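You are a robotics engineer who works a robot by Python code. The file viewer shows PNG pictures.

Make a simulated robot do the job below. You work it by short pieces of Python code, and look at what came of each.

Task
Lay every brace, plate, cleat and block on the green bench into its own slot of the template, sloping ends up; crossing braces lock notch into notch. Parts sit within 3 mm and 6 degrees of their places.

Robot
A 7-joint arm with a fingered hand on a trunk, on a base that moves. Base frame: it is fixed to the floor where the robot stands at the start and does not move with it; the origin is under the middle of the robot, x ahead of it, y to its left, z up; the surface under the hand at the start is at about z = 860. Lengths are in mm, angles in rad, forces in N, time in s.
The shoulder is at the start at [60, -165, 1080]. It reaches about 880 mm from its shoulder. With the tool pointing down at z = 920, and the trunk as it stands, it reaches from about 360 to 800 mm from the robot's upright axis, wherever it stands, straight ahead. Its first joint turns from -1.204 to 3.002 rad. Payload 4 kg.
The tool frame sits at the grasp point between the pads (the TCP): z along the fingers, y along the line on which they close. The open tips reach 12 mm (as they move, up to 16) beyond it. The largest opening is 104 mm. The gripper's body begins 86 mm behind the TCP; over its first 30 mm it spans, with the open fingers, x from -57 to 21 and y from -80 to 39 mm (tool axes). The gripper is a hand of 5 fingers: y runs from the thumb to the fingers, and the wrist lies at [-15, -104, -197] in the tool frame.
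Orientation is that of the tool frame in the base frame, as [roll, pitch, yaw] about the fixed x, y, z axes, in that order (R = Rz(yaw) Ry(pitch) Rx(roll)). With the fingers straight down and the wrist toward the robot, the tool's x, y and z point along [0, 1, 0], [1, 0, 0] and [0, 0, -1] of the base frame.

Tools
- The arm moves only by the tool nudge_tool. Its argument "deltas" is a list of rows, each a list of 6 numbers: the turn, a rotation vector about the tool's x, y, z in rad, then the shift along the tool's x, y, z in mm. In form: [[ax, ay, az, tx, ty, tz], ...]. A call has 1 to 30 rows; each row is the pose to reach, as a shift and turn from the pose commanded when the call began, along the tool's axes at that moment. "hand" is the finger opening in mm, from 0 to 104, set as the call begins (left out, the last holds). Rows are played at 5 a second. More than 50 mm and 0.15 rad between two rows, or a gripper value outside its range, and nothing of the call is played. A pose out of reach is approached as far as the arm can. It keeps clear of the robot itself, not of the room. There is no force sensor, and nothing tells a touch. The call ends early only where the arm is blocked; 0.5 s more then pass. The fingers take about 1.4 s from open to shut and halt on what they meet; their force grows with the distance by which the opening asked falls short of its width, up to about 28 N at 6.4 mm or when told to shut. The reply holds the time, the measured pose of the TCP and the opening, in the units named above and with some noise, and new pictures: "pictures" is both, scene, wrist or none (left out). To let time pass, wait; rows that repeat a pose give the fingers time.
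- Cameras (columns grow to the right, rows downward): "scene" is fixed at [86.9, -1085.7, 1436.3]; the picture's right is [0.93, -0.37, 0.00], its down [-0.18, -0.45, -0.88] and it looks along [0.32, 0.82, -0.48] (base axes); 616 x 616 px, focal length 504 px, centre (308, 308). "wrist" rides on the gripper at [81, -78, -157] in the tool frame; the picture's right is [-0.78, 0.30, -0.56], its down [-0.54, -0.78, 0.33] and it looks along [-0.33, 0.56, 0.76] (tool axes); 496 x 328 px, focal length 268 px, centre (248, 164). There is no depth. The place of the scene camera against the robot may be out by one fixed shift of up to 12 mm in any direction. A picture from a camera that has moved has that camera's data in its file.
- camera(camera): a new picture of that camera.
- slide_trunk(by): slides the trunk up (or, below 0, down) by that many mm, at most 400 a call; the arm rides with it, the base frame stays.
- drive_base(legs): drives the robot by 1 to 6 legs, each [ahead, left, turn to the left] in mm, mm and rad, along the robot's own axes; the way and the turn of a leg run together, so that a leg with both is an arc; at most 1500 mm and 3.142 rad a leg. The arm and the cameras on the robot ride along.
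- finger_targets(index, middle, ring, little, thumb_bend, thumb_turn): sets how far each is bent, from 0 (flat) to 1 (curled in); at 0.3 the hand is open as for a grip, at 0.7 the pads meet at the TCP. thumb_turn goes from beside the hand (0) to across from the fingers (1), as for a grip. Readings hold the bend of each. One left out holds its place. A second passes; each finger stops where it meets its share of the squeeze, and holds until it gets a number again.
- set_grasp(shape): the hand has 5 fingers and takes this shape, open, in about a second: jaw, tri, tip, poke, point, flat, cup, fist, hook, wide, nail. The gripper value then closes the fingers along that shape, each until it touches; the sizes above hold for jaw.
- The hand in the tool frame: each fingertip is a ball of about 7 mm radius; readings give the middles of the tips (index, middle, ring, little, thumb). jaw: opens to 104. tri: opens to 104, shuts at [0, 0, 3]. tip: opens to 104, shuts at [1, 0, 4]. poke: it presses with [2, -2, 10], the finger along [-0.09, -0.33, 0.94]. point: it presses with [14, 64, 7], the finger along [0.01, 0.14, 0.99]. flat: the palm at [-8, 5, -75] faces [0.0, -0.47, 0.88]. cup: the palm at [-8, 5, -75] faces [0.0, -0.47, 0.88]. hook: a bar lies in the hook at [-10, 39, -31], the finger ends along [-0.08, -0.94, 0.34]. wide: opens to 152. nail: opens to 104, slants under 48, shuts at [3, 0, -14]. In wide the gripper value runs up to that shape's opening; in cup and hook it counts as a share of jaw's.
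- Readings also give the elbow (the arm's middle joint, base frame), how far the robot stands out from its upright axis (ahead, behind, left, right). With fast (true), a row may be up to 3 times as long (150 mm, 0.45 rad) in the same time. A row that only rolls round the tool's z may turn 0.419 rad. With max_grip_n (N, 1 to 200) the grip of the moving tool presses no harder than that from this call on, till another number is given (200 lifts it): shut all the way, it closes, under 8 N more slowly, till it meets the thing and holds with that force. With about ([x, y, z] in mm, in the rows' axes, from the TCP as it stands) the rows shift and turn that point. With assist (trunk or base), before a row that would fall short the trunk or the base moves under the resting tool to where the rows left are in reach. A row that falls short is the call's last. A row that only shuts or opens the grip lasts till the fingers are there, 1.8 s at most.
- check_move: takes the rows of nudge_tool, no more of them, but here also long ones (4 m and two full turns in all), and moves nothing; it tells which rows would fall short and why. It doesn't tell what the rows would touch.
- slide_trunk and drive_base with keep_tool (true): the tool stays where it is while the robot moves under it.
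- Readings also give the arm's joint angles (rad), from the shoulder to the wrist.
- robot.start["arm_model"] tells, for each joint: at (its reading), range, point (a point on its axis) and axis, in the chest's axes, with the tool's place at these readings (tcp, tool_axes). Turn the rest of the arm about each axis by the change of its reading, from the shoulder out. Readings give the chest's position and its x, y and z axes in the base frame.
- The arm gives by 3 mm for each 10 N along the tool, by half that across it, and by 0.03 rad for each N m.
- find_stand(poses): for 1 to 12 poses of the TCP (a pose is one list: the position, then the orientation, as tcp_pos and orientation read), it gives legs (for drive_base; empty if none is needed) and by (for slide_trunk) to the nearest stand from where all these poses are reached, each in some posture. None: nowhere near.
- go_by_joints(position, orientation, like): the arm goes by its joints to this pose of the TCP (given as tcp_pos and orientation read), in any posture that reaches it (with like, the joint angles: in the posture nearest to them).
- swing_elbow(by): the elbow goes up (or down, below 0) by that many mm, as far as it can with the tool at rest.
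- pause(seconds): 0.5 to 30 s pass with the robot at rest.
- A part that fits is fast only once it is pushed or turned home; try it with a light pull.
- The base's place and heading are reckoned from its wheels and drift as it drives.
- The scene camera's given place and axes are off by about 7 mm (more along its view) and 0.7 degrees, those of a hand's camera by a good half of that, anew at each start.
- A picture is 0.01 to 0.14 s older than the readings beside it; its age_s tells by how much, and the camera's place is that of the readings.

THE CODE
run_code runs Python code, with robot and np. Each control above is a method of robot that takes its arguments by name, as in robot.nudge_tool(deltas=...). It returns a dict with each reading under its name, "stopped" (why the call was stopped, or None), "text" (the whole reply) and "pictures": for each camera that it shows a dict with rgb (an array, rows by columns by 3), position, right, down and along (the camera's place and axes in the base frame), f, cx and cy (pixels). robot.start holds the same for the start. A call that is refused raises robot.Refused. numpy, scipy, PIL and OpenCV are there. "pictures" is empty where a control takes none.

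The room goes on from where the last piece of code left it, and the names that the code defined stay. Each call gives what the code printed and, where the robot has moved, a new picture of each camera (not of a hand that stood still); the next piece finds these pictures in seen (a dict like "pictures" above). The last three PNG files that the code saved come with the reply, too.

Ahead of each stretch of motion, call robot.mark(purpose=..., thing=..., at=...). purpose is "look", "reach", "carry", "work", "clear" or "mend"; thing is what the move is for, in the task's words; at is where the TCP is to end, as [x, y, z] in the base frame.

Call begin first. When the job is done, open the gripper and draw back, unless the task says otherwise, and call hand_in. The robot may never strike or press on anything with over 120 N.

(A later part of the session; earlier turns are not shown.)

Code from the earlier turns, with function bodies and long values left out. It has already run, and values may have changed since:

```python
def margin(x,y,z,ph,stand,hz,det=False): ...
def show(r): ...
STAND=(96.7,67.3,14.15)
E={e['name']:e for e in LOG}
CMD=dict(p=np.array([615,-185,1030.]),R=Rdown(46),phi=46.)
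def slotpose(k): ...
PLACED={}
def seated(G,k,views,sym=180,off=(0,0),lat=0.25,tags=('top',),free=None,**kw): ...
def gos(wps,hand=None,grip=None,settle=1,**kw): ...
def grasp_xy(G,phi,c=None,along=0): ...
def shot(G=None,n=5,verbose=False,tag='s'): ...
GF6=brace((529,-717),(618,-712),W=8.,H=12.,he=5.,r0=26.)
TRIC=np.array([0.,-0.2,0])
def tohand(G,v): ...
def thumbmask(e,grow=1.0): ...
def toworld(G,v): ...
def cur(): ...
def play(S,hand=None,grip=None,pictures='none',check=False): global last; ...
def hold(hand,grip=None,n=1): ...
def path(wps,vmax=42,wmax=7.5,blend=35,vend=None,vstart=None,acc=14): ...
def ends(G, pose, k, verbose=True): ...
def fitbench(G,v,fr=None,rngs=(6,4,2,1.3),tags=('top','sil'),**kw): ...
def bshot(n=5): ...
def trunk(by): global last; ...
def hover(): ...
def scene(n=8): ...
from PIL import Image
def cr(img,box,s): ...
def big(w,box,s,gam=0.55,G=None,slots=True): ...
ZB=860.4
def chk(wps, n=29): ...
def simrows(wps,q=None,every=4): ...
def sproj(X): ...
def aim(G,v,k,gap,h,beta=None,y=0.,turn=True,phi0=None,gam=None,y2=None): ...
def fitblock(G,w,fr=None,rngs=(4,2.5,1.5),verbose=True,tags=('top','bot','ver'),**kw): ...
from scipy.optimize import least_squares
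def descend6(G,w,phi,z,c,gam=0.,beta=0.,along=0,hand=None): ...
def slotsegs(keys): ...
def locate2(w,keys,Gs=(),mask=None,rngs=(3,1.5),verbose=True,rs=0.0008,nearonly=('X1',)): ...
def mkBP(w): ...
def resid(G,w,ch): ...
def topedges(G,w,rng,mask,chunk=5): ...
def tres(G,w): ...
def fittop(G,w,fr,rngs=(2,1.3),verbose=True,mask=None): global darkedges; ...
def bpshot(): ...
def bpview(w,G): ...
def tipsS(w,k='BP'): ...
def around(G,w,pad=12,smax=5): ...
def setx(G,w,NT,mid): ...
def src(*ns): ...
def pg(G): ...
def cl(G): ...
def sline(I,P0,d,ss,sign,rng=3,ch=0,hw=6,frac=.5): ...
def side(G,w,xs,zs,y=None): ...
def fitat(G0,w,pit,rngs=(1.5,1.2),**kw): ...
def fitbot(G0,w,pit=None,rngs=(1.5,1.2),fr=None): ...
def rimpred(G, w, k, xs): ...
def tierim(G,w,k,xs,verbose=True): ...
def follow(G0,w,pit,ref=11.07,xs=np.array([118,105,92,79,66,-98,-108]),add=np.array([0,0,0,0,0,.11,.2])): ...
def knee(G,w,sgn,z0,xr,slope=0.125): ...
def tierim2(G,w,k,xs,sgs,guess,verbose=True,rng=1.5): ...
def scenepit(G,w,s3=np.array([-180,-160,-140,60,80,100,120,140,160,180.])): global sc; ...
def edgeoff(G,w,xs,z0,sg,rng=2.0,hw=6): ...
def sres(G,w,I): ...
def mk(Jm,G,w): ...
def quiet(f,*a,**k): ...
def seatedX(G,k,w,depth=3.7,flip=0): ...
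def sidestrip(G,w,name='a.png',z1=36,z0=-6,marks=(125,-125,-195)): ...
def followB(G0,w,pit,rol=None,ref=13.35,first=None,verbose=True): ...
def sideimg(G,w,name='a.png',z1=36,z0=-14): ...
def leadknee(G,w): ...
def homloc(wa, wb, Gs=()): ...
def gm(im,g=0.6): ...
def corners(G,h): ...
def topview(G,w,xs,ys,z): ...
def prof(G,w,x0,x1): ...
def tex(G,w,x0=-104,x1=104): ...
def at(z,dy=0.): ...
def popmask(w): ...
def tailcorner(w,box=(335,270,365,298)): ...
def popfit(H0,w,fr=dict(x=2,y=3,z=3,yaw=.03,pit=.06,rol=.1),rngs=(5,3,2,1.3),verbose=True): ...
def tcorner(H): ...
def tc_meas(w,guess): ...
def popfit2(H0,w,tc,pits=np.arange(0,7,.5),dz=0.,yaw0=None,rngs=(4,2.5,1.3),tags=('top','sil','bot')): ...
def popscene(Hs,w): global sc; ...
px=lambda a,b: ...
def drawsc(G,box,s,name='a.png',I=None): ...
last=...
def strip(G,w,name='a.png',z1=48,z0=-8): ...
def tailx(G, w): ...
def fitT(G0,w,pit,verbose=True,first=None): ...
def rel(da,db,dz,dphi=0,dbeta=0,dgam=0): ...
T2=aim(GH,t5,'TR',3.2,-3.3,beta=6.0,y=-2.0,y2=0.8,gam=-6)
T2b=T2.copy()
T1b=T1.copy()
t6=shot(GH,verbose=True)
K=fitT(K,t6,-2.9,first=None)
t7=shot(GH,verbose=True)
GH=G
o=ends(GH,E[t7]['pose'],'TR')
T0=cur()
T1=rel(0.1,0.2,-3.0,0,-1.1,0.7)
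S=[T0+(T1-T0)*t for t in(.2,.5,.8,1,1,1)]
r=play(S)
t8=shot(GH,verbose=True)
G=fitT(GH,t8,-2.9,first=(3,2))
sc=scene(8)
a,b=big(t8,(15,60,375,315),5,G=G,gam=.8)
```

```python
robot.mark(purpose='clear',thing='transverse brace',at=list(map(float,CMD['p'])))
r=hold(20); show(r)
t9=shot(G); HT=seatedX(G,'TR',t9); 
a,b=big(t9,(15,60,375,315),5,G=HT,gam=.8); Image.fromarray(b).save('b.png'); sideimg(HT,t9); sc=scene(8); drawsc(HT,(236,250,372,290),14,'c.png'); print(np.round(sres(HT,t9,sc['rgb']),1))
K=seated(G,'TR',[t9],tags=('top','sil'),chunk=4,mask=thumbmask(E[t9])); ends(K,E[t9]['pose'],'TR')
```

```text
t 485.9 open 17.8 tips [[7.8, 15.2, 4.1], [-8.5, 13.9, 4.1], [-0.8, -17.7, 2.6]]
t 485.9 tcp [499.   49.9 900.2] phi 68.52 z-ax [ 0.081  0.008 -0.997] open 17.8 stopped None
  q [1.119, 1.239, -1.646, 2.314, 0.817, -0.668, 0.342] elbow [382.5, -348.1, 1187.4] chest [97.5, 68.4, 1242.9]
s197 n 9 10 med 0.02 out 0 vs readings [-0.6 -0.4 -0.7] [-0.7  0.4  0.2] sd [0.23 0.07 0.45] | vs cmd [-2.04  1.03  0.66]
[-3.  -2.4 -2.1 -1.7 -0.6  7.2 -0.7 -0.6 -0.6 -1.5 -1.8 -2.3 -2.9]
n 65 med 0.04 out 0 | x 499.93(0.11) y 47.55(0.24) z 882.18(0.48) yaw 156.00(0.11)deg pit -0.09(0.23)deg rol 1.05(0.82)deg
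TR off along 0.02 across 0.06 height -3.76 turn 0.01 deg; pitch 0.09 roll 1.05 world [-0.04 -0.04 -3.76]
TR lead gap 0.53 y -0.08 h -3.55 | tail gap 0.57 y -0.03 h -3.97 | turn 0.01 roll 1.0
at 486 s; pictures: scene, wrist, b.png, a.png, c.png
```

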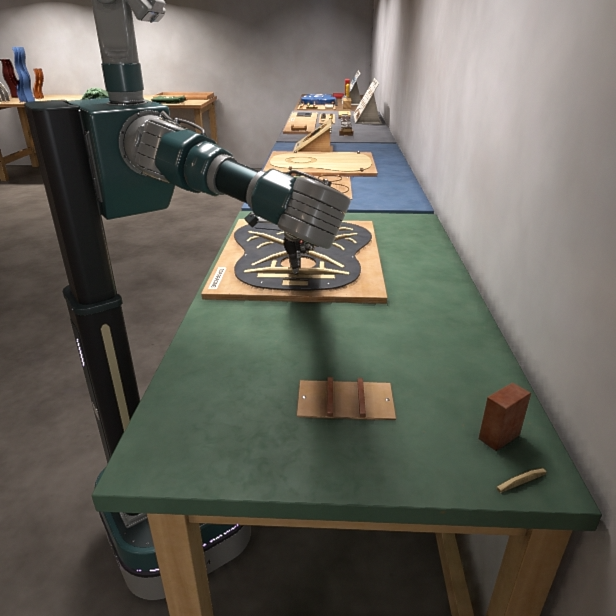

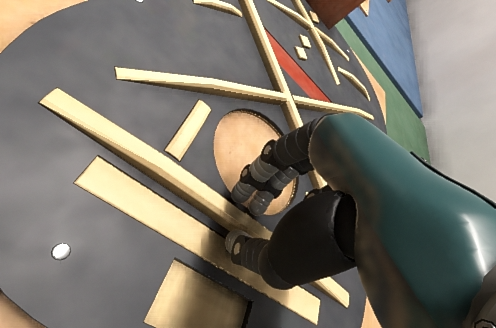

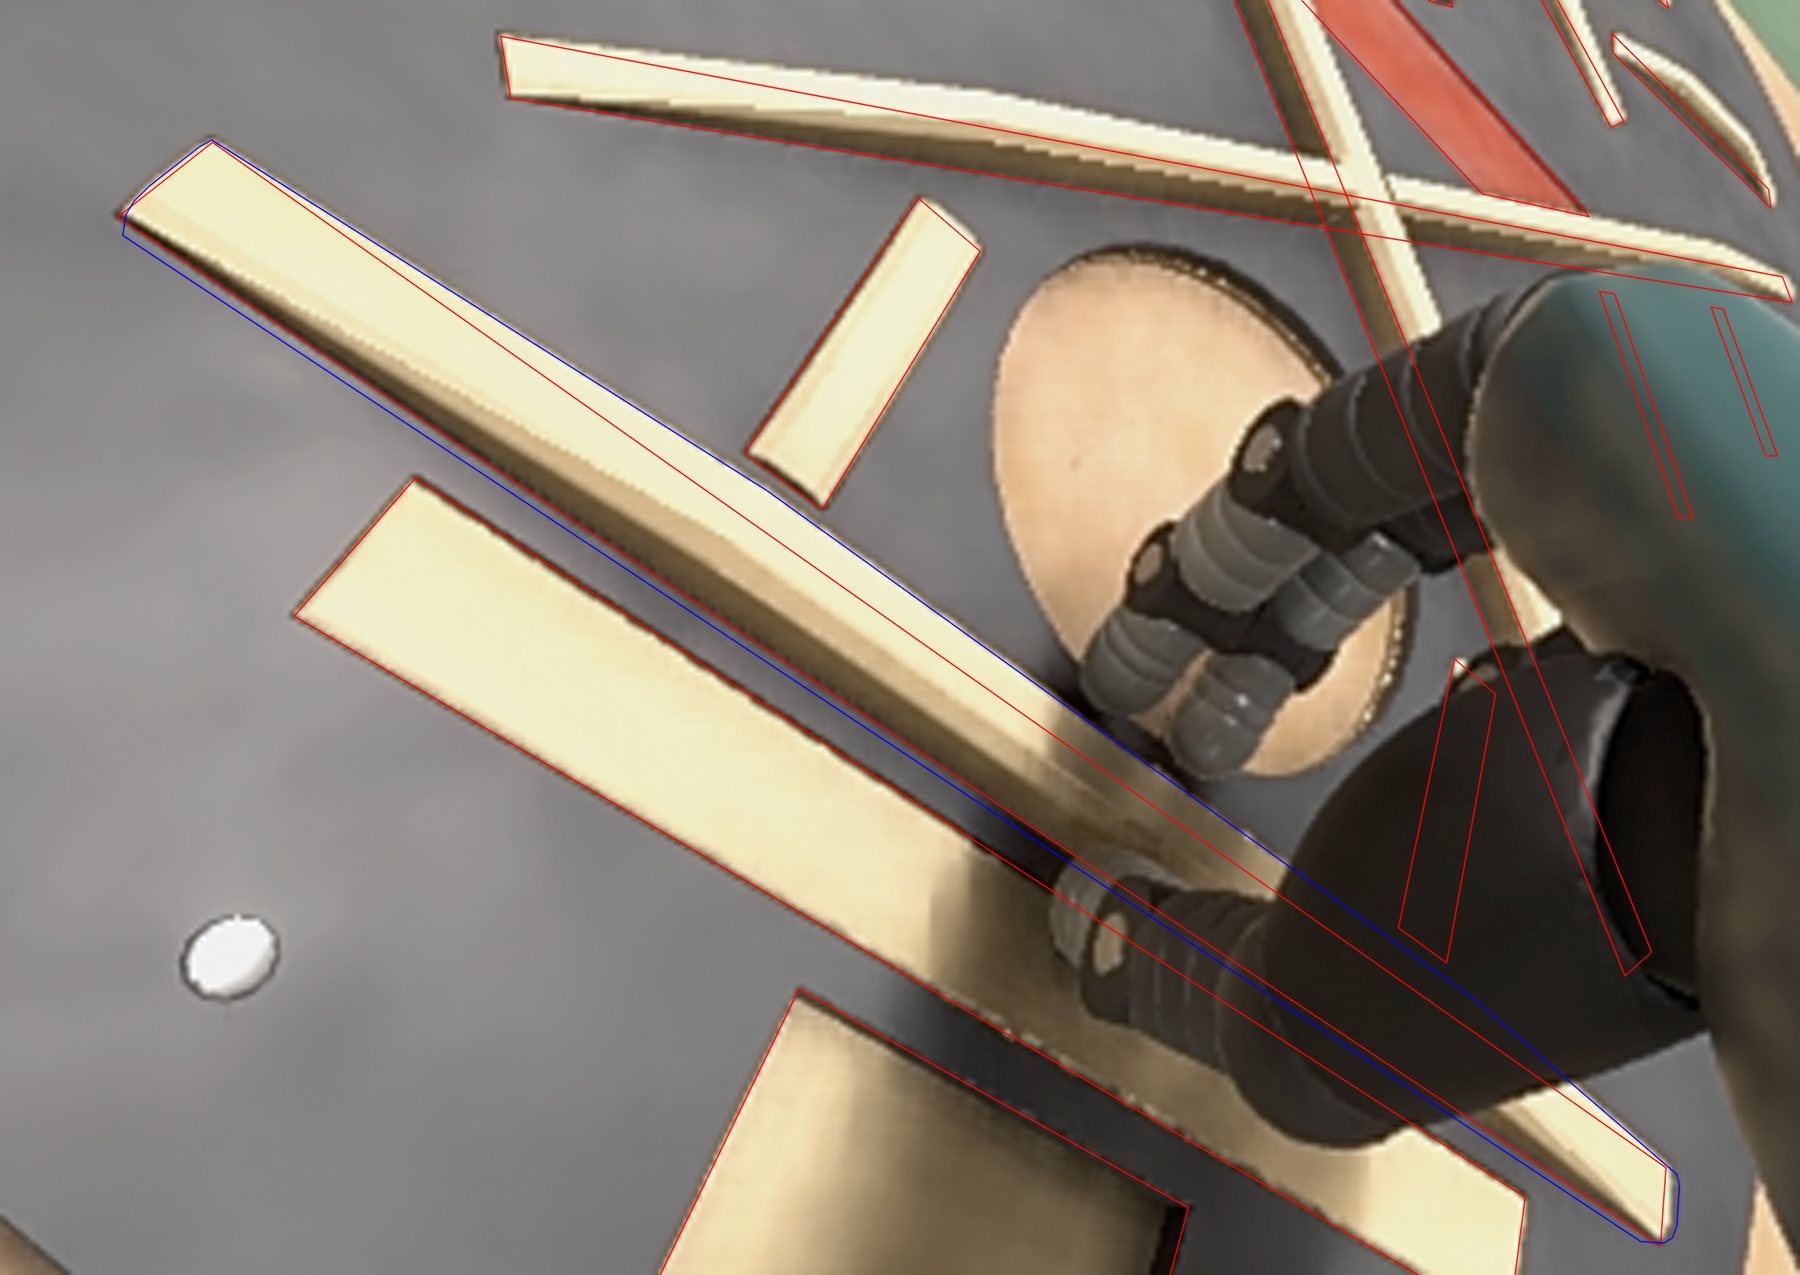

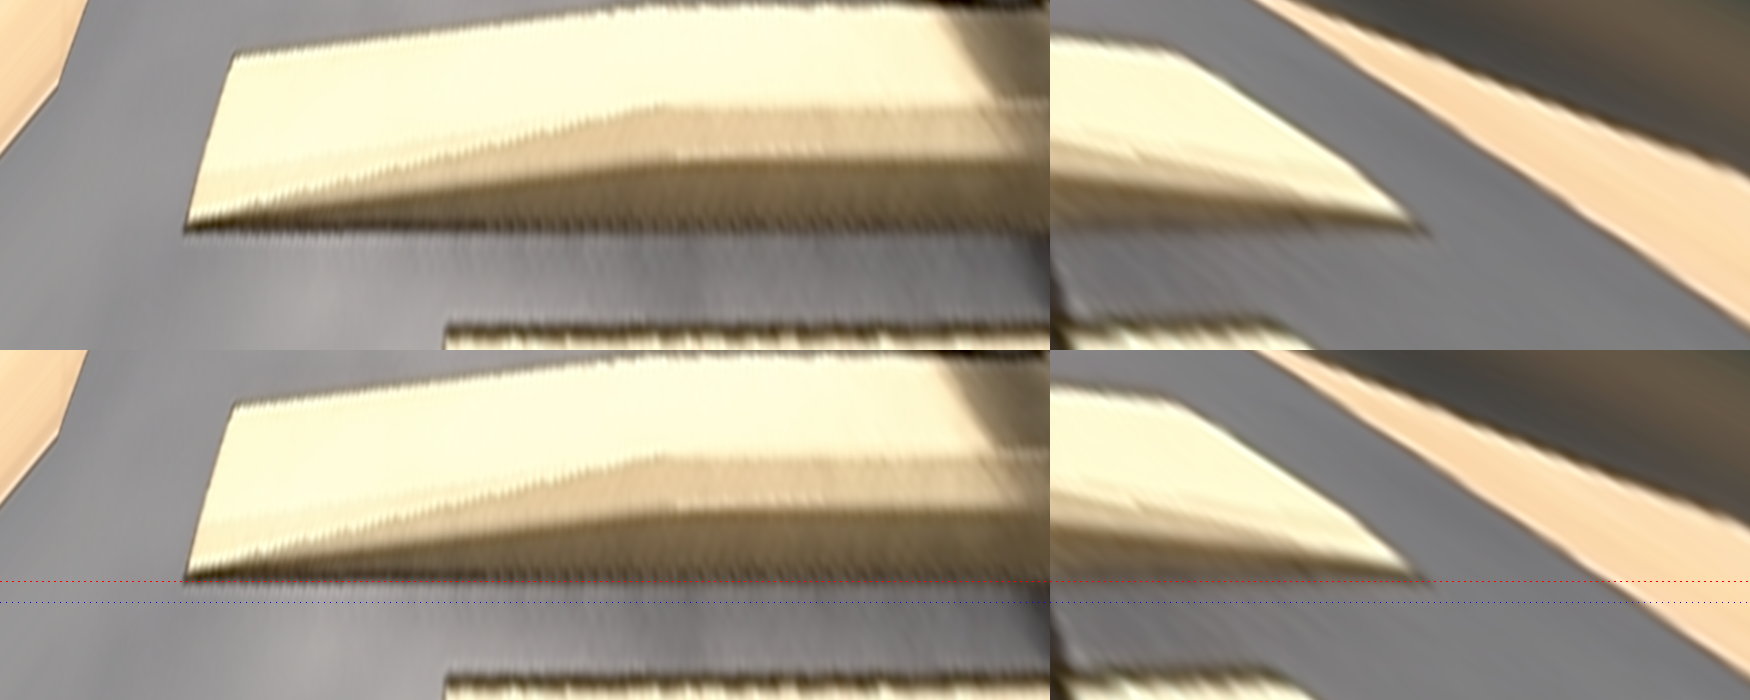

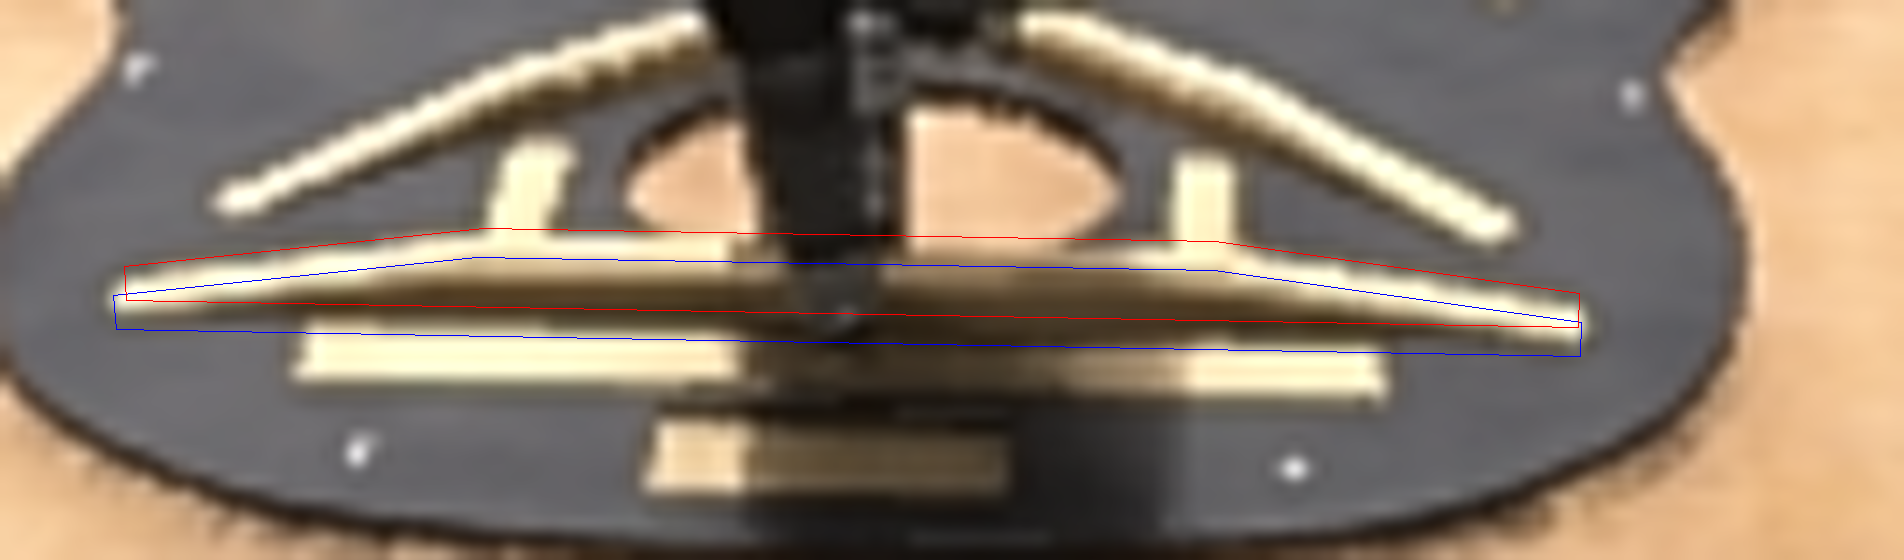

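```python
PLACED['TR']=K
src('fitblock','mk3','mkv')
sc=scene(10); box=(470,375,555,500); im=cr(np.clip(sc['rgb'],0,255).astype(np.uint8),box,10); im=(255*(im/255.)**.65).astype(np.uint8); Image.fromarray(im).save('a.png')
print(pg(PLACED['TB']), pg(GF6), slotpose('NB'))
for hz in (1190,1243,1300,1350,1400):
    print(hz,[np.round(margin(476,-5,z,ph,STAND,hz),2) for ph in(66,-114) for z in (965,990)],[np.round(margin(603,-628,z,ph,STAND,hz),2) for ph in(-75,15) for z in (942,990)])
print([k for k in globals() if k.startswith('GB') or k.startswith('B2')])
```

```text
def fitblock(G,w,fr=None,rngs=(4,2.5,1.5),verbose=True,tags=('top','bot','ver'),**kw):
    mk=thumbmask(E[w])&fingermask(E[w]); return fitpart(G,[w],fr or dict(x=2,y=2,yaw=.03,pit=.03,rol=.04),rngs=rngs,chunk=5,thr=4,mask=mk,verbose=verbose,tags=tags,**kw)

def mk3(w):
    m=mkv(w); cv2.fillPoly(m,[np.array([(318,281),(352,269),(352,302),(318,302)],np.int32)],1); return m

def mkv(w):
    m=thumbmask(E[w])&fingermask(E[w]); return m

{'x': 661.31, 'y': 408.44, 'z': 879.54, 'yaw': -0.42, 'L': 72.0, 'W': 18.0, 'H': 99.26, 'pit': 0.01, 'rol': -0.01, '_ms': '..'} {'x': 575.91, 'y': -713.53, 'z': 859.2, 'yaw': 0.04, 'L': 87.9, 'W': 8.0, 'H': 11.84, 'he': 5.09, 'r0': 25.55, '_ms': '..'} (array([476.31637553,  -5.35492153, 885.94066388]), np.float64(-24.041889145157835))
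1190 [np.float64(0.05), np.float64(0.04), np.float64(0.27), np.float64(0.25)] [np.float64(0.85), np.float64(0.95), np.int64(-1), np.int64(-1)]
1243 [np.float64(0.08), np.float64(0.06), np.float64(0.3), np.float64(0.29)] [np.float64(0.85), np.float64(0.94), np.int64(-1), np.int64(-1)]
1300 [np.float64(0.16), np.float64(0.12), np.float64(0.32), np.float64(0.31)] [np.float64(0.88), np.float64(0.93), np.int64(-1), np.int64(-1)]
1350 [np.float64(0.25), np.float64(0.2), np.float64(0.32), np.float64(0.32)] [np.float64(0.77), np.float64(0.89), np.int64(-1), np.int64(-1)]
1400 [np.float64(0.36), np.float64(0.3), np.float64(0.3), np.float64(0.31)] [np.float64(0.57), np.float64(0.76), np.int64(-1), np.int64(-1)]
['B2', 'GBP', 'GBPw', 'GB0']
at 486 s; pictures: a.png
```

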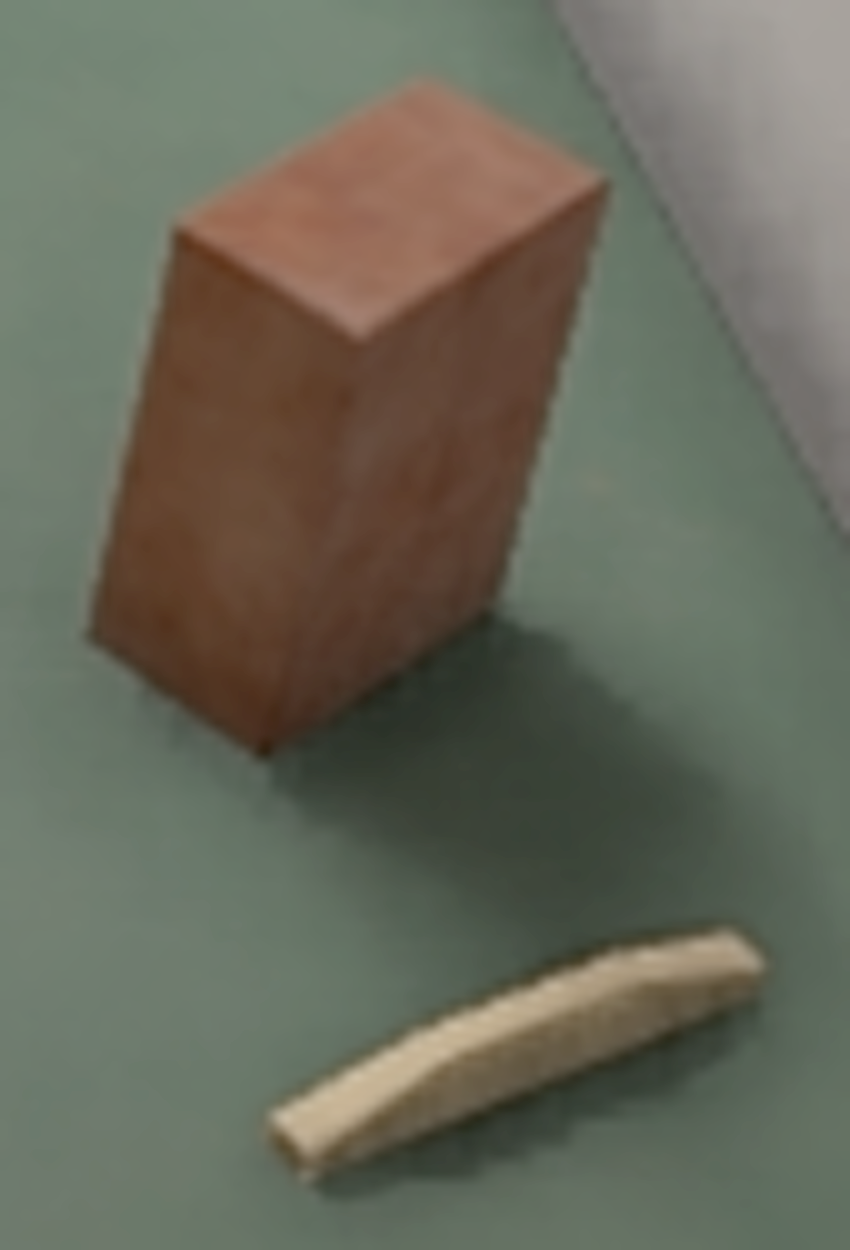

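```python
px=lambda a,b:(470+a/10,375+b/10)
top=np.array([px(176,229),px(359,341),px(611,181),px(425,77)]); bot=np.array([px(87,636),px(266,759),px(495,610)])
def f(x):
    G=dict(x=x[0],y=x[1],z=ZB,yaw=x[2],L=64.,W=34.,H=x[3]); T=corners(G,x[3]); Bt=corners(G,0)
    return np.r_[(sproj(T[[3,2,1,0]])-top).ravel(),(sproj(Bt[[3,2,1]])-bot).ravel()]
s=least_squares(f,[603,-628,.26,97]); print(s.x,np.degrees(s.x[2]),np.round(s.fun,1))
GN=dict(x=s.x[0],y=s.x[1],z=ZB,yaw=s.x[2],L=64.,W=34.,H=float(s.x[3]),box=PLACED['TB'].get('box')); GN={k:v for k,v in GN.items() if v is not None}
print(PLACED['TB'].keys())
ph=np.degrees(GN['yaw'])-90; c0=cur(); print(c0,ph)
w1=[(c0[0],c0[1],925,c0[3],2,-1),(560,-130,950,50,0,0),(600,-430,1000,-40,0,0),(GN['x'],GN['y'],1000,ph,0,0)]
q=simrows(w1,every=4); chk(w1)
w2=w1+[(GN['x'],GN['y'],945,ph,0,0),(GN['x'],GN['y'],985,ph,0,0),(560,-300,1000,-95,0,0),(476,-5,990,-114,0,0),(476,-5,965,-114,0,0)]
print('B'); simrows(w2,every=4); chk(w2)
```

```text
[ 605.0746942  -625.31298437    0.24601842   86.10711662] 14.09581695276904 [-0.2 -0.4  0.4  0.1  0.2  0.4 -0.1  0.  -0.3  0.4 -0.6  0.5  0.6 -1.1]
dict_keys(['x', 'y', 'z', 'yaw', 'L', 'W', 'H', 'pit', 'rol', '_ms'])
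[500.3113356   49.80386334 898.66488085  68.23920055   4.2         -2.        ] -75.90418304723096
[502.  44. 921.  68.] [ 1.19  1.28 -1.64  2.32  0.98 -0.69  0.26] [ 379. -356. 1198.] 
[533. -48. 939.  58.] [ 1.25  1.53 -1.63  2.25  1.29 -0.63  0.  ] [ 309. -394. 1231.] 
[ 561. -139.  952.   47.] [ 1.27  1.7  -1.61  2.14  1.52 -0.62 -0.17] [ 256. -408. 1250.] 
[ 569. -194.  961.   31.] [ 1.27  1.8  -1.61  2.12  1.4  -0.61  0.08] [ 223. -412. 1260.] 
[ 576. -247.  969.   15.] [ 1.29  1.87 -1.6   2.1   1.26 -0.64  0.36] [ 200. -413. 1265.] 
[ 583. -299.  978.   -1.] [ 1.31  1.91 -1.6   2.05  1.14 -0.72  0.62] [ 187. -413. 1267.] 
[ 590. -352.  987.  -17.] [ 1.33  1.91 -1.59  1.98  1.06 -0.82  0.85] [ 185. -413. 1265.] 
[ 597. -405.  996.  -32.] [ 1.35  1.89 -1.57  1.87  1.02 -0.95  1.03] [ 192. -413. 1263.] 
[ 601. -475. 1000.  -48.] [ 1.36  1.85 -1.56  1.69  1.01 -1.03  1.15] [ 206. -413. 1259.] 
[ 603. -561. 1000.  -64.] [ 1.36  1.76 -1.55  1.39  1.04 -1.08  1.19] [ 235. -411. 1253.] 
[ 605. -625. 1000.  -76.] [ 1.36  1.65 -1.55  1.07  1.08 -1.1   1.18] [ 273. -405. 1245.] 
every row is in reach 
B
[502.  44. 921.  68.] [ 1.19  1.28 -1.64  2.32  0.98 -0.69  0.26] [ 379. -356. 1198.] 
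[533. -49. 939.  58.] [ 1.25  1.53 -1.63  2.25  1.29 -0.63 -0.  ] [ 309. -394. 1231.] 
[ 561. -140.  952.   46.] [ 1.27  1.7  -1.61  2.14  1.52 -0.62 -0.17] [ 256. -408. 1250.] 
[ 569. -195.  961.   31.] [ 1.27  1.8  -1.61  2.12  1.4  -0.61  0.09] [ 222. -412. 1260.] 
[ 576. -248.  970.   15.] [ 1.29  1.87 -1.6   2.1   1.26 -0.64  0.37] [ 200. -413. 1266.] 
[ 583. -301.  978.   -1.] [ 1.31  1.91 -1.6   2.05  1.14 -0.72  0.63] [ 187. -413. 1267.] 
[ 590. -354.  987.  -17.] [ 1.33  1.91 -1.59  1.97  1.06 -0.82  0.85] [ 185. -413. 1265.] 
[ 597. -407.  996.  -33.] [ 1.35  1.89 -1.57  1.87  1.02 -0.95  1.04] [ 192. -413. 1263.] 
[ 601. -478. 1000.  -49.] [ 1.36  1.85 -1.56  1.68  1.02 -1.04  1.15] [ 207. -413. 1259.] 
[ 604. -565. 1000.  -65.] [ 1.36  1.76 -1.55  1.37  1.05 -1.08  1.19] [ 236. -411. 1253.] 
[ 605. -625.  958.  -76.] [ 1.31  1.61 -1.64  1.04  1.12 -0.99  1.25] [ 283. -402. 1240.] 
[ 594. -544.  989.  -81.] [ 1.35  1.72 -1.56  1.43  0.97 -1.28  1.53] [ 250. -409. 1250.] 
[ 580. -446.  993.  -86.] [ 1.36  1.71 -1.54  1.74  0.94 -1.55  1.85] [ 251. -409. 1250.] 
[ 567. -348.  998.  -92.] [ 1.37  1.62 -1.53  1.96  1.   -1.81  2.18] [ 282. -402. 1243.] 
[ 552. -275.  999.  -97.] [ 1.41  1.5  -1.55  2.07  1.1  -1.96  2.46] [ 320. -390. 1236.] FAIL
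would fall short: row 26, 27, 28, 29 (row 26: joint 6, 7 at its end (1 is at the shoulder); short by 5.0 mm and 0.0 rad; another posture of the arm reaches the last pose; with assist the robot looks for a place from which the rows are in reach) [ 520. -159.  995. -104.    0.    0.]
at 486 s; pictures: scene, wrist
```

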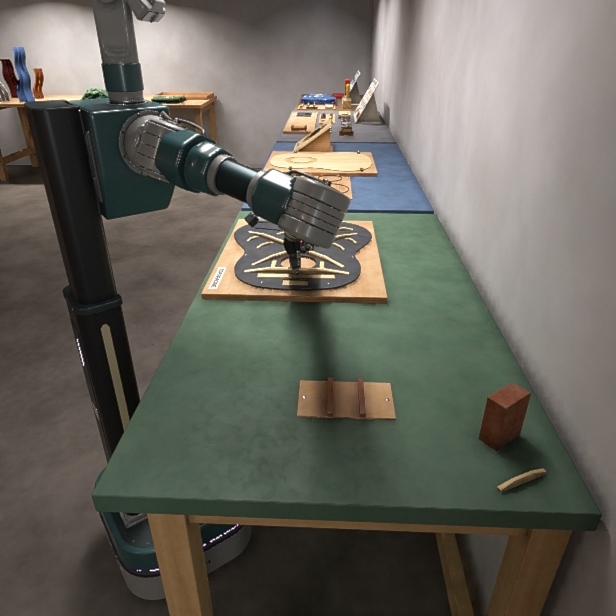

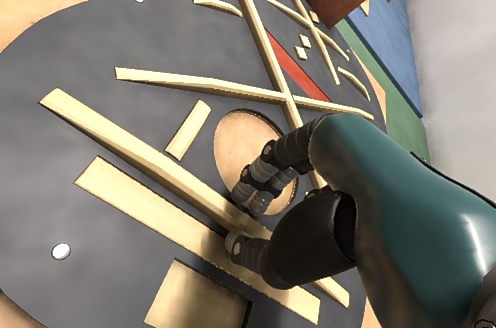

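```python
robot.mark(purpose='clear',thing='transverse brace',at=list(map(float,CMD['p']+[0,0,70])))
r=trunk(70)
ph=np.degrees(GN['yaw'])-90; gq=grasp_xy(GN,ph,TRIC)
w1=[(565,-130,980,45,0,0),(600,-430,995,-40,0,0),(gq[0],gq[1],985,ph,0,0)]
if chk(w1):
    robot.mark(purpose='reach',thing='neck block',at=[float(gq[0]),float(gq[1]),922.])
    r=gos(w1,hand=64,settle=1,blend=70)
    hn=hover(); a,b=big(hn,(100,100,400,328),6,G=GN,gam=.7,slots=False); Image.fromarray(b).save('a.png')
```

```text
t 487.4 tcp [499.7  50.1 967.7] phi 68.40 z-ax [ 0.079  0.009 -0.997] open 20.7 stopped None
  q [1.15, 1.239, -1.677, 2.314, 0.817, -0.66, 0.349] elbow [385.8, -351.0, 1255.8] chest [98.5, 68.1, 1311.5]
every row is in reach 
t 493.0 tcp [ 606.7 -625.1  984.5] phi -75.91 z-ax [ 0.004  0.002 -1.   ] open 63.0 stopped None
  q [1.264, 1.573, -1.74, 1.016, 1.147, -0.887, 1.333] elbow [292.7, -399.4, 1304.8] chest [97.8, 65.7, 1312.0]
offset [ 0.6  0.2 -1.4]
at 493 s; pictures: scene, wrist, a.png
```

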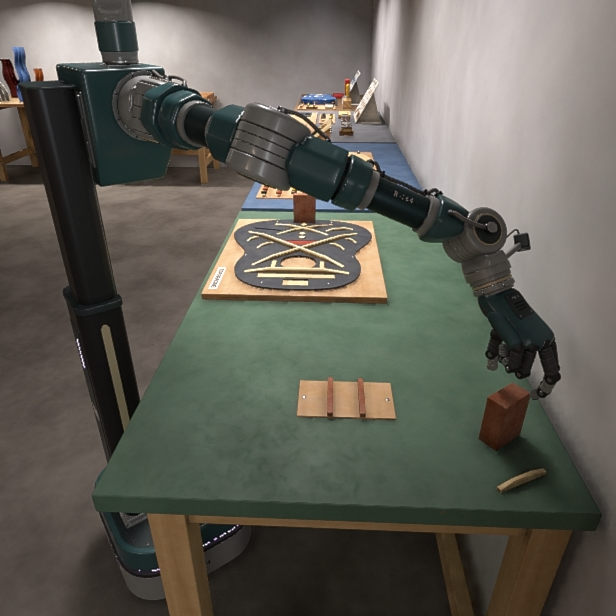

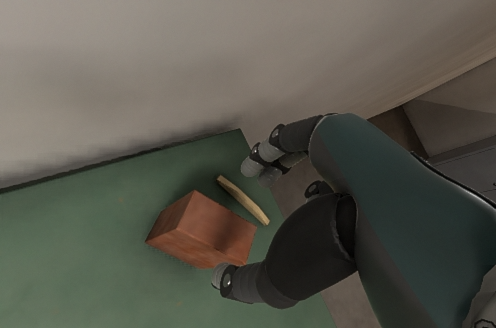

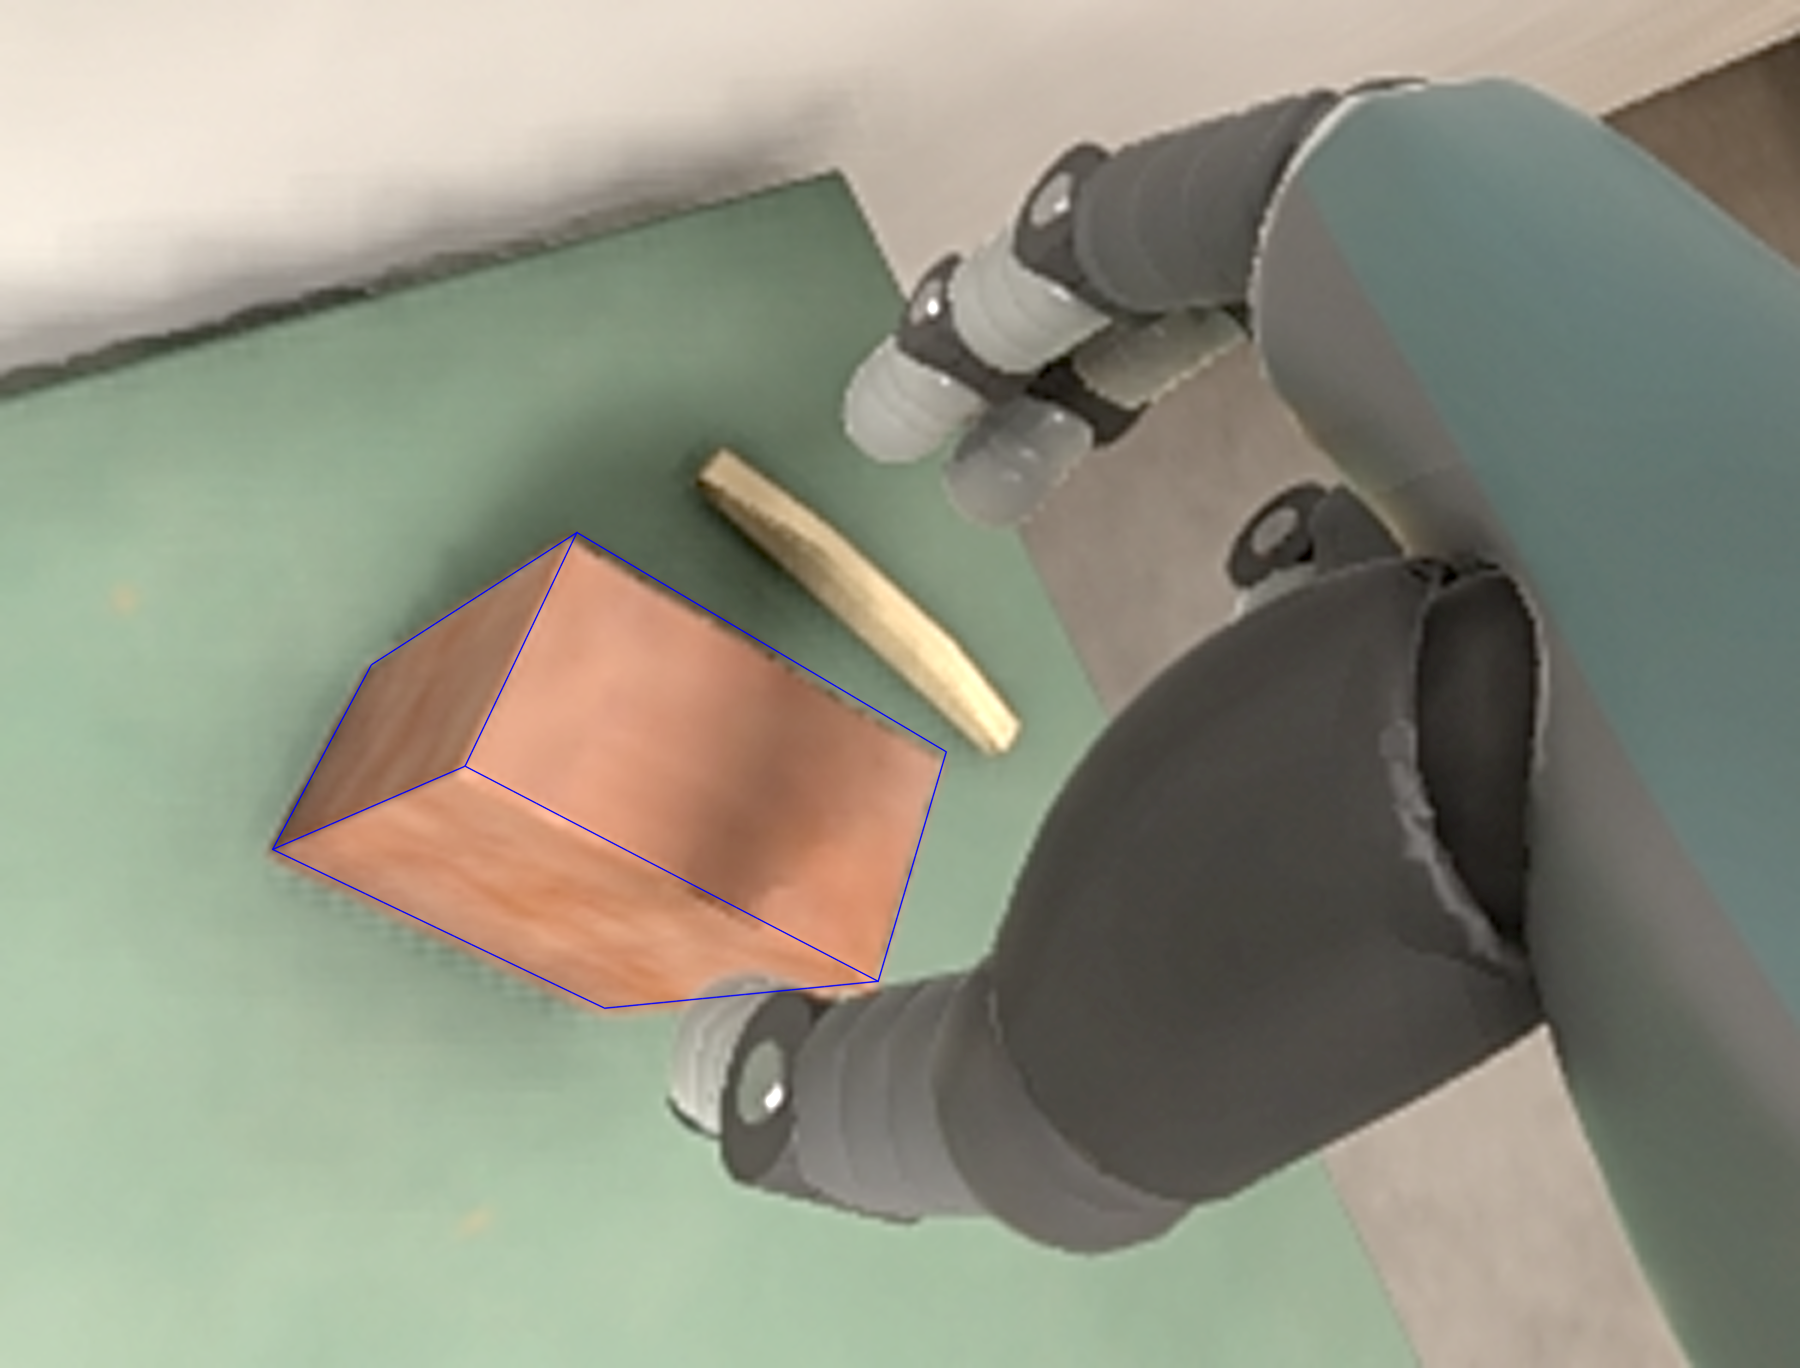

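```python
G=cl(GN); fitblock(G,hn,dict(x=3,y=3,yaw=.05,H=3)); print(pg(G))
G_=cl(G); fitblock(G_,hn,dict(x=3,y=3,yaw=.05,H=3,L=1,W=1,z=2),rngs=(1.5,))
F6=cl(GF6); F6['z']=ZB; fitbench(F6,hn,rngs=(4,2,1.3)); print(pg(F6))
GN=G; ph=np.degrees(GN['yaw'])-90; gq=grasp_xy(GN,ph,np.array([0,-1.5,0]))
robot.mark(purpose='reach',thing='neck block',at=[float(gq[0]),float(gq[1]),922.])
r=descend6(GN,hn,ph,923,np.array([0,-1.5,0]),hand=52)
n1=bshot(); G=cl(GN); fitblock(G,n1,dict(x=3,y=3,yaw=.05,H=2)); H=tohand(G,n1); print(pg(H),np.degrees(H['yaw']),last['fingertips'])
a,b=big(n1,(100,100,400,328),6,G=G,gam=.7,slots=False); Image.fromarray(b).save('a.png')
```

```text
n 88 med 0.07 out 0 | x 605.28(0.11) y -623.98(0.24) yaw 13.96(0.20)deg H 85.59(0.48)
{'x': 605.28, 'y': -623.98, 'z': 860.4, 'yaw': 0.24, 'L': 64.0, 'W': 34.0, 'H': 85.59, '_ms': '..'}
n 88 med 0.06 out 0 | x 605.48(0.43) y -623.75(0.62) yaw 13.99(0.21)deg H 86.53(0.92) L 63.65(0.55) W 33.75(0.28) z 860.03(1.73)
n 18 med 0.04 out 0 | x 573.28(0.31) y -711.75(0.08) yaw 2.23(0.21)deg
{'x': 573.28, 'y': -711.75, 'z': 860.4, 'yaw': 0.04, 'L': 87.9, 'W': 8.0, 'H': 11.84, 'he': 5.09, 'r0': 25.55, '_ms': '..'}
t 495.4 tcp [ 604.5 -625.5  922.9] phi -75.91 z-ax [ 0.004  0.002 -1.   ] open 52.0 stopped None
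  q [1.117, 1.466, -1.817, 0.897, 1.236, -0.721, 1.405] elbow [320.6, -386.9, 1284.2] chest [98.0, 65.8, 1312.0]
n 82 med 0.05 out 1 | x 604.57(0.08) y -624.31(0.23) yaw 14.11(0.20)deg H 86.67(0.37)
{'x': 0.53, 'y': -0.98, 'z': 62.15, 'yaw': 0.0, 'L': 64.0, 'W': 34.0, 'H': 86.67, 'hand': 1.0, 'pit': 0.0, 'rol': -0.0} 0.04026104102374804 [[8.0, 32.8, 4.4], [-7.3, 33.0, 3.1], [-25.1, -6.8, -55.2], [-37.0, -8.0, -60.3], [0.2, -34.1, 2.8]]
at 495 s; pictures: scene, wrist, a.png
```

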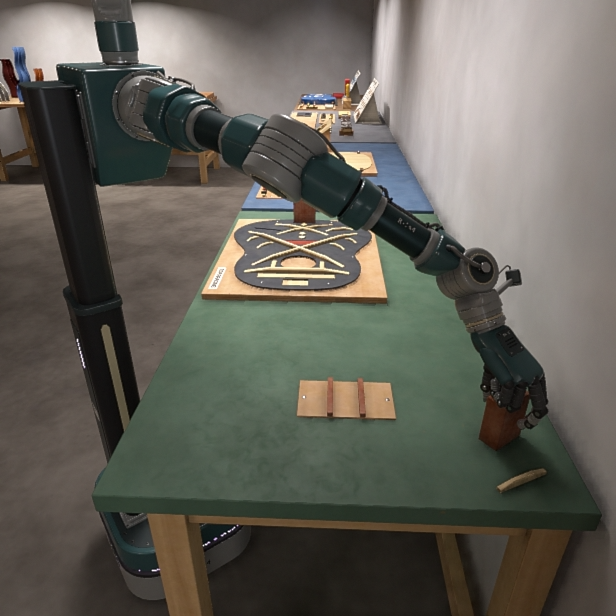

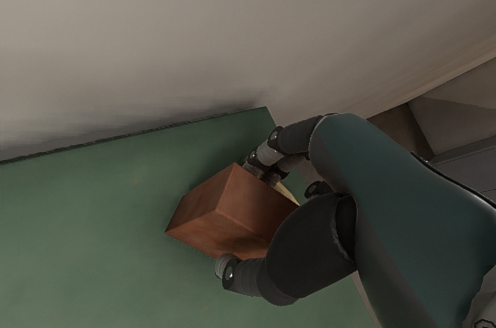

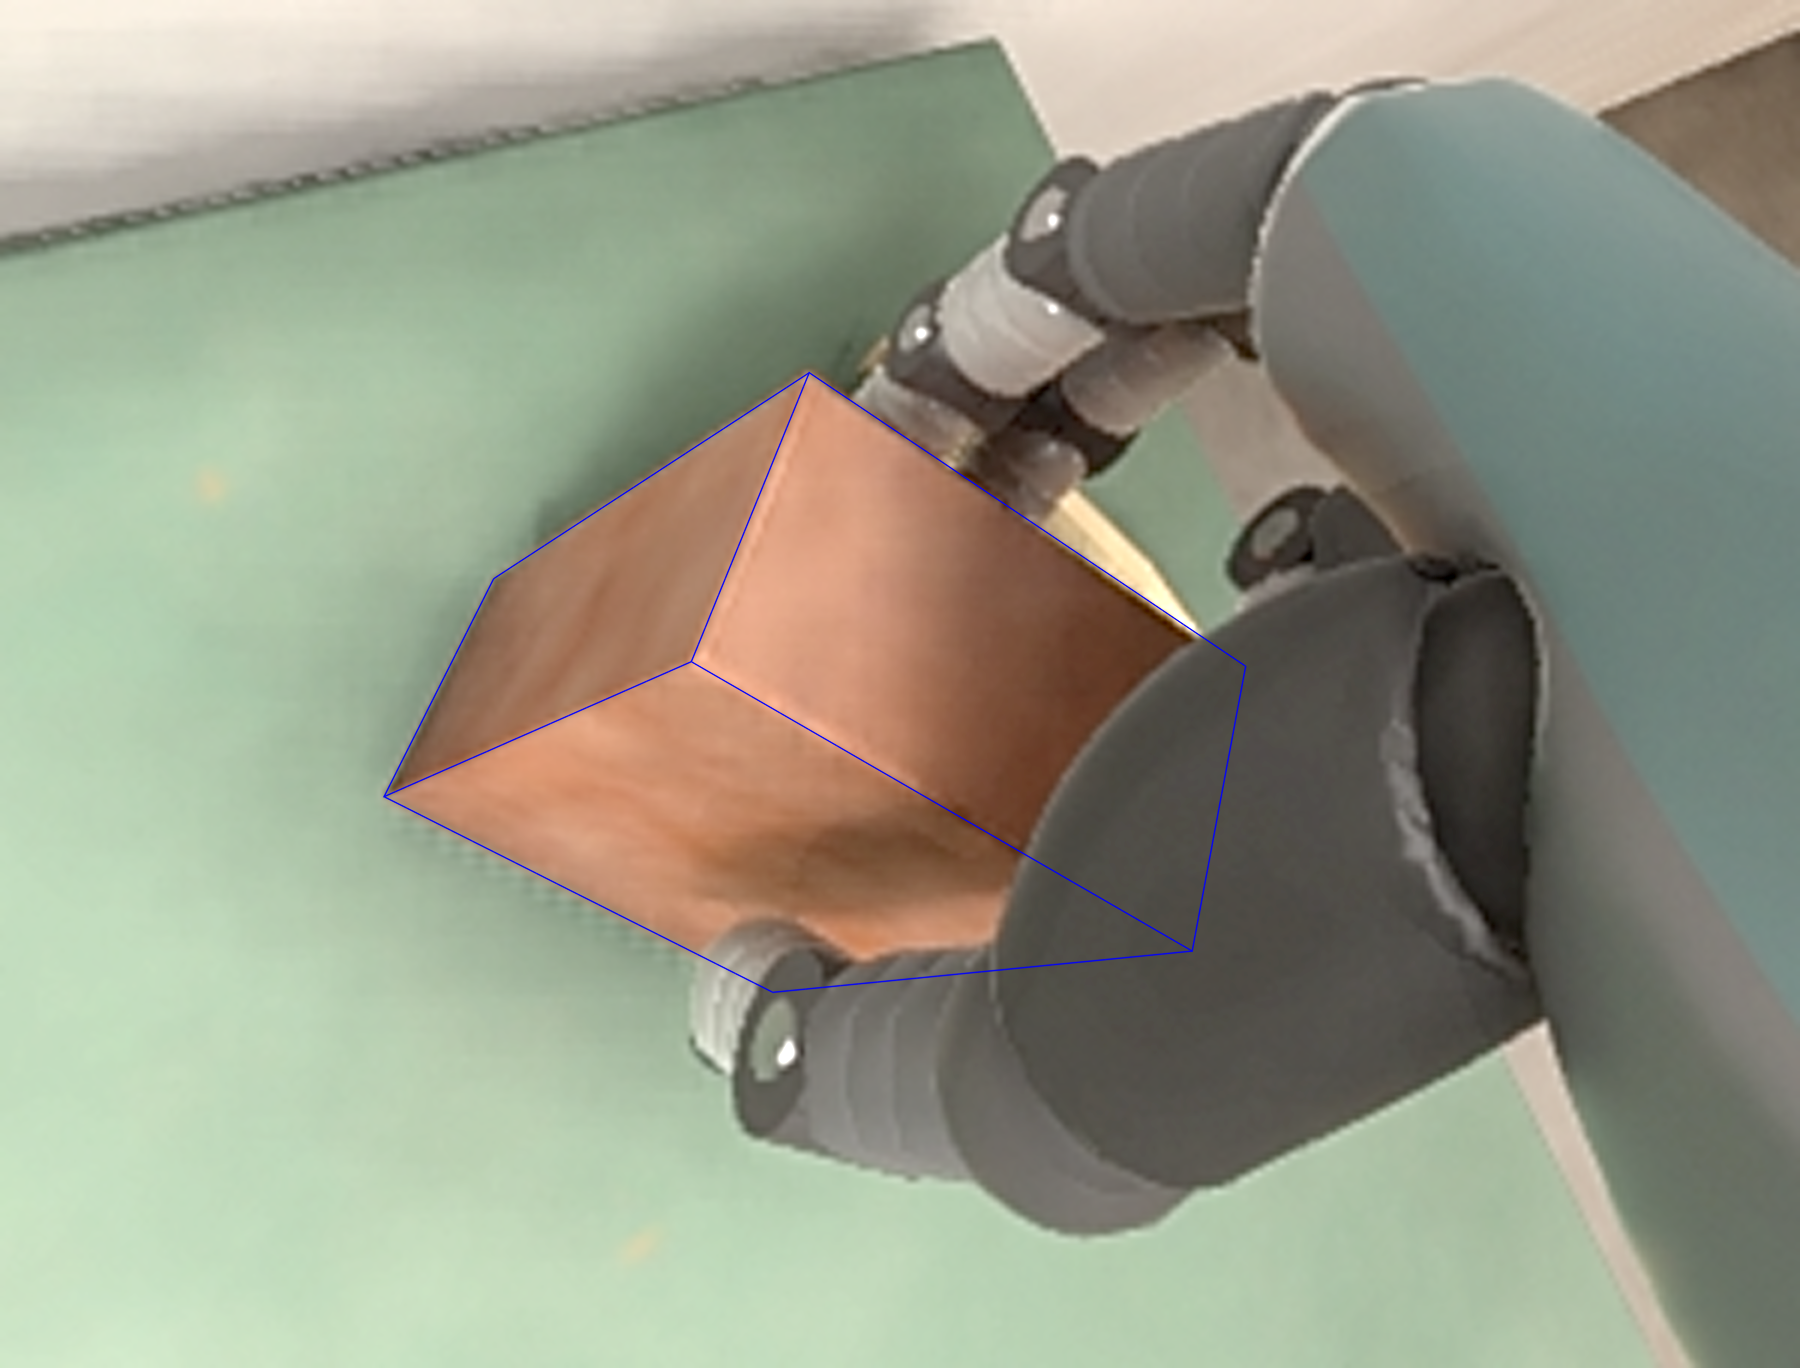

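```python
GF6=F6; GN=G
r=hold(0,10); show(r)
n2=bshot(); G=cl(GN); G.update(pit=0.,rol=0.); fitblock(G,n2,dict(x=3,y=3,yaw=.05,pit=.02,rol=.04)); GH=tohand(G,n2); print(pg(GH),np.degrees([GH['yaw'],GH['pit'],GH['rol']]))
a,b=big(n2,(100,100,400,328),6,G=G,gam=.7,slots=False); Image.fromarray(b).save('a.png')
T=aim(GH,None,'NB',2,11,beta=2,gam=0,phi0=66,y=-0.5); print(T); c0=cur()
w=[(c0[0],c0[1],950,c0[3],0,0),(600,-430,965,-40,0,0),(560,-170,968,35,0,0),(T[0]+4,T[1]-14,T[2]+6,T[3]-2,2,0),tuple(T)]
chk(w); simrows(w,every=3); print(len(path(w,vstart=3,acc=5,vmax=42,blend=70,vend=4)))
```

```text
t 497.1 open 30.4 tips [[8.4, 20.4, 4.4], [-8.9, 20.0, 4.9], [0.0, -24.1, 3.7]]
t 497.1 tcp [ 604.9 -625.5  923.3] phi -75.91 z-ax [ 0.004  0.002 -1.   ] open 30.4 stopped None
  q [1.119, 1.466, -1.815, 0.897, 1.236, -0.723, 1.403] elbow [317.9, -387.0, 1285.0] chest [98.1, 65.7, 1312.0]
n 83 med 0.06 out 0 | x 604.58(0.11) y -624.57(0.29) yaw 14.01(0.21)deg pit -0.11(0.10)deg rol -0.12(0.18)deg
{'x': 0.15, 'y': -0.85, 'z': 62.55, 'yaw': -0.0, 'L': 64.0, 'W': 34.0, 'H': 86.67, 'pit': 0.0, 'rol': -0.0, 'hand': 1.0} [-0.06796236  0.13413926 -0.12257871]
[476.05035298  -4.85134257 960.64985646  66.0261202    2.           0.        ]
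every row is in reach 
[ 605. -620.  945.  -75.] [ 1.17  1.52 -1.79  0.97  1.19 -0.78  1.38] [ 310. -396. 1293.] 
[ 603. -556.  955.  -63.] [ 1.2   1.65 -1.76  1.31  1.   -0.79  1.43] [ 270. -408. 1310.] 
[ 602. -492.  960.  -51.] [ 1.21  1.72 -1.75  1.55  0.88 -0.78  1.43] [ 248. -412. 1319.] 
[ 599. -432.  964.  -40.] [ 1.21  1.76 -1.74  1.72  0.8  -0.75  1.39] [ 235. -414. 1324.] 
[ 594. -388.  965.  -28.] [ 1.19  1.79 -1.74  1.83  0.76 -0.68  1.29] [ 227. -414. 1328.] 
[ 587. -347.  966.  -16.] [ 1.17  1.81 -1.73  1.91  0.76 -0.61  1.16] [ 222. -415. 1331.] 
[ 581. -306.  966.   -4.] [ 1.14  1.81 -1.71  1.98  0.79 -0.53  1.  ] [ 223. -414. 1333.] 
[ 575. -265.  967.    8.] [ 1.11  1.79 -1.68  2.03  0.86 -0.47  0.81] [ 229. -414. 1334.] 
[ 568. -224.  967.   19.] [ 1.06  1.76 -1.63  2.07  0.97 -0.44  0.58] [ 240. -413. 1332.] 
[ 561. -183.  968.   31.] [ 1.03  1.72 -1.59  2.1   1.12 -0.43  0.32] [ 254. -411. 1326.] 
[ 538. -129.  968.   43.] [ 1.02  1.66 -1.58  2.19  1.12 -0.46  0.21] [ 270. -408. 1317.] 
[506. -68. 967.  55.] [ 1.01  1.57 -1.58  2.29  1.01 -0.52  0.2 ] [ 294. -401. 1301.] 
[476.  -5. 961.  66.] [ 1.    1.42 -1.59  2.35  0.91 -0.6   0.21] [ 335. -384. 1272.] 
27
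at 497 s; pictures: scene, wrist, a.png
```

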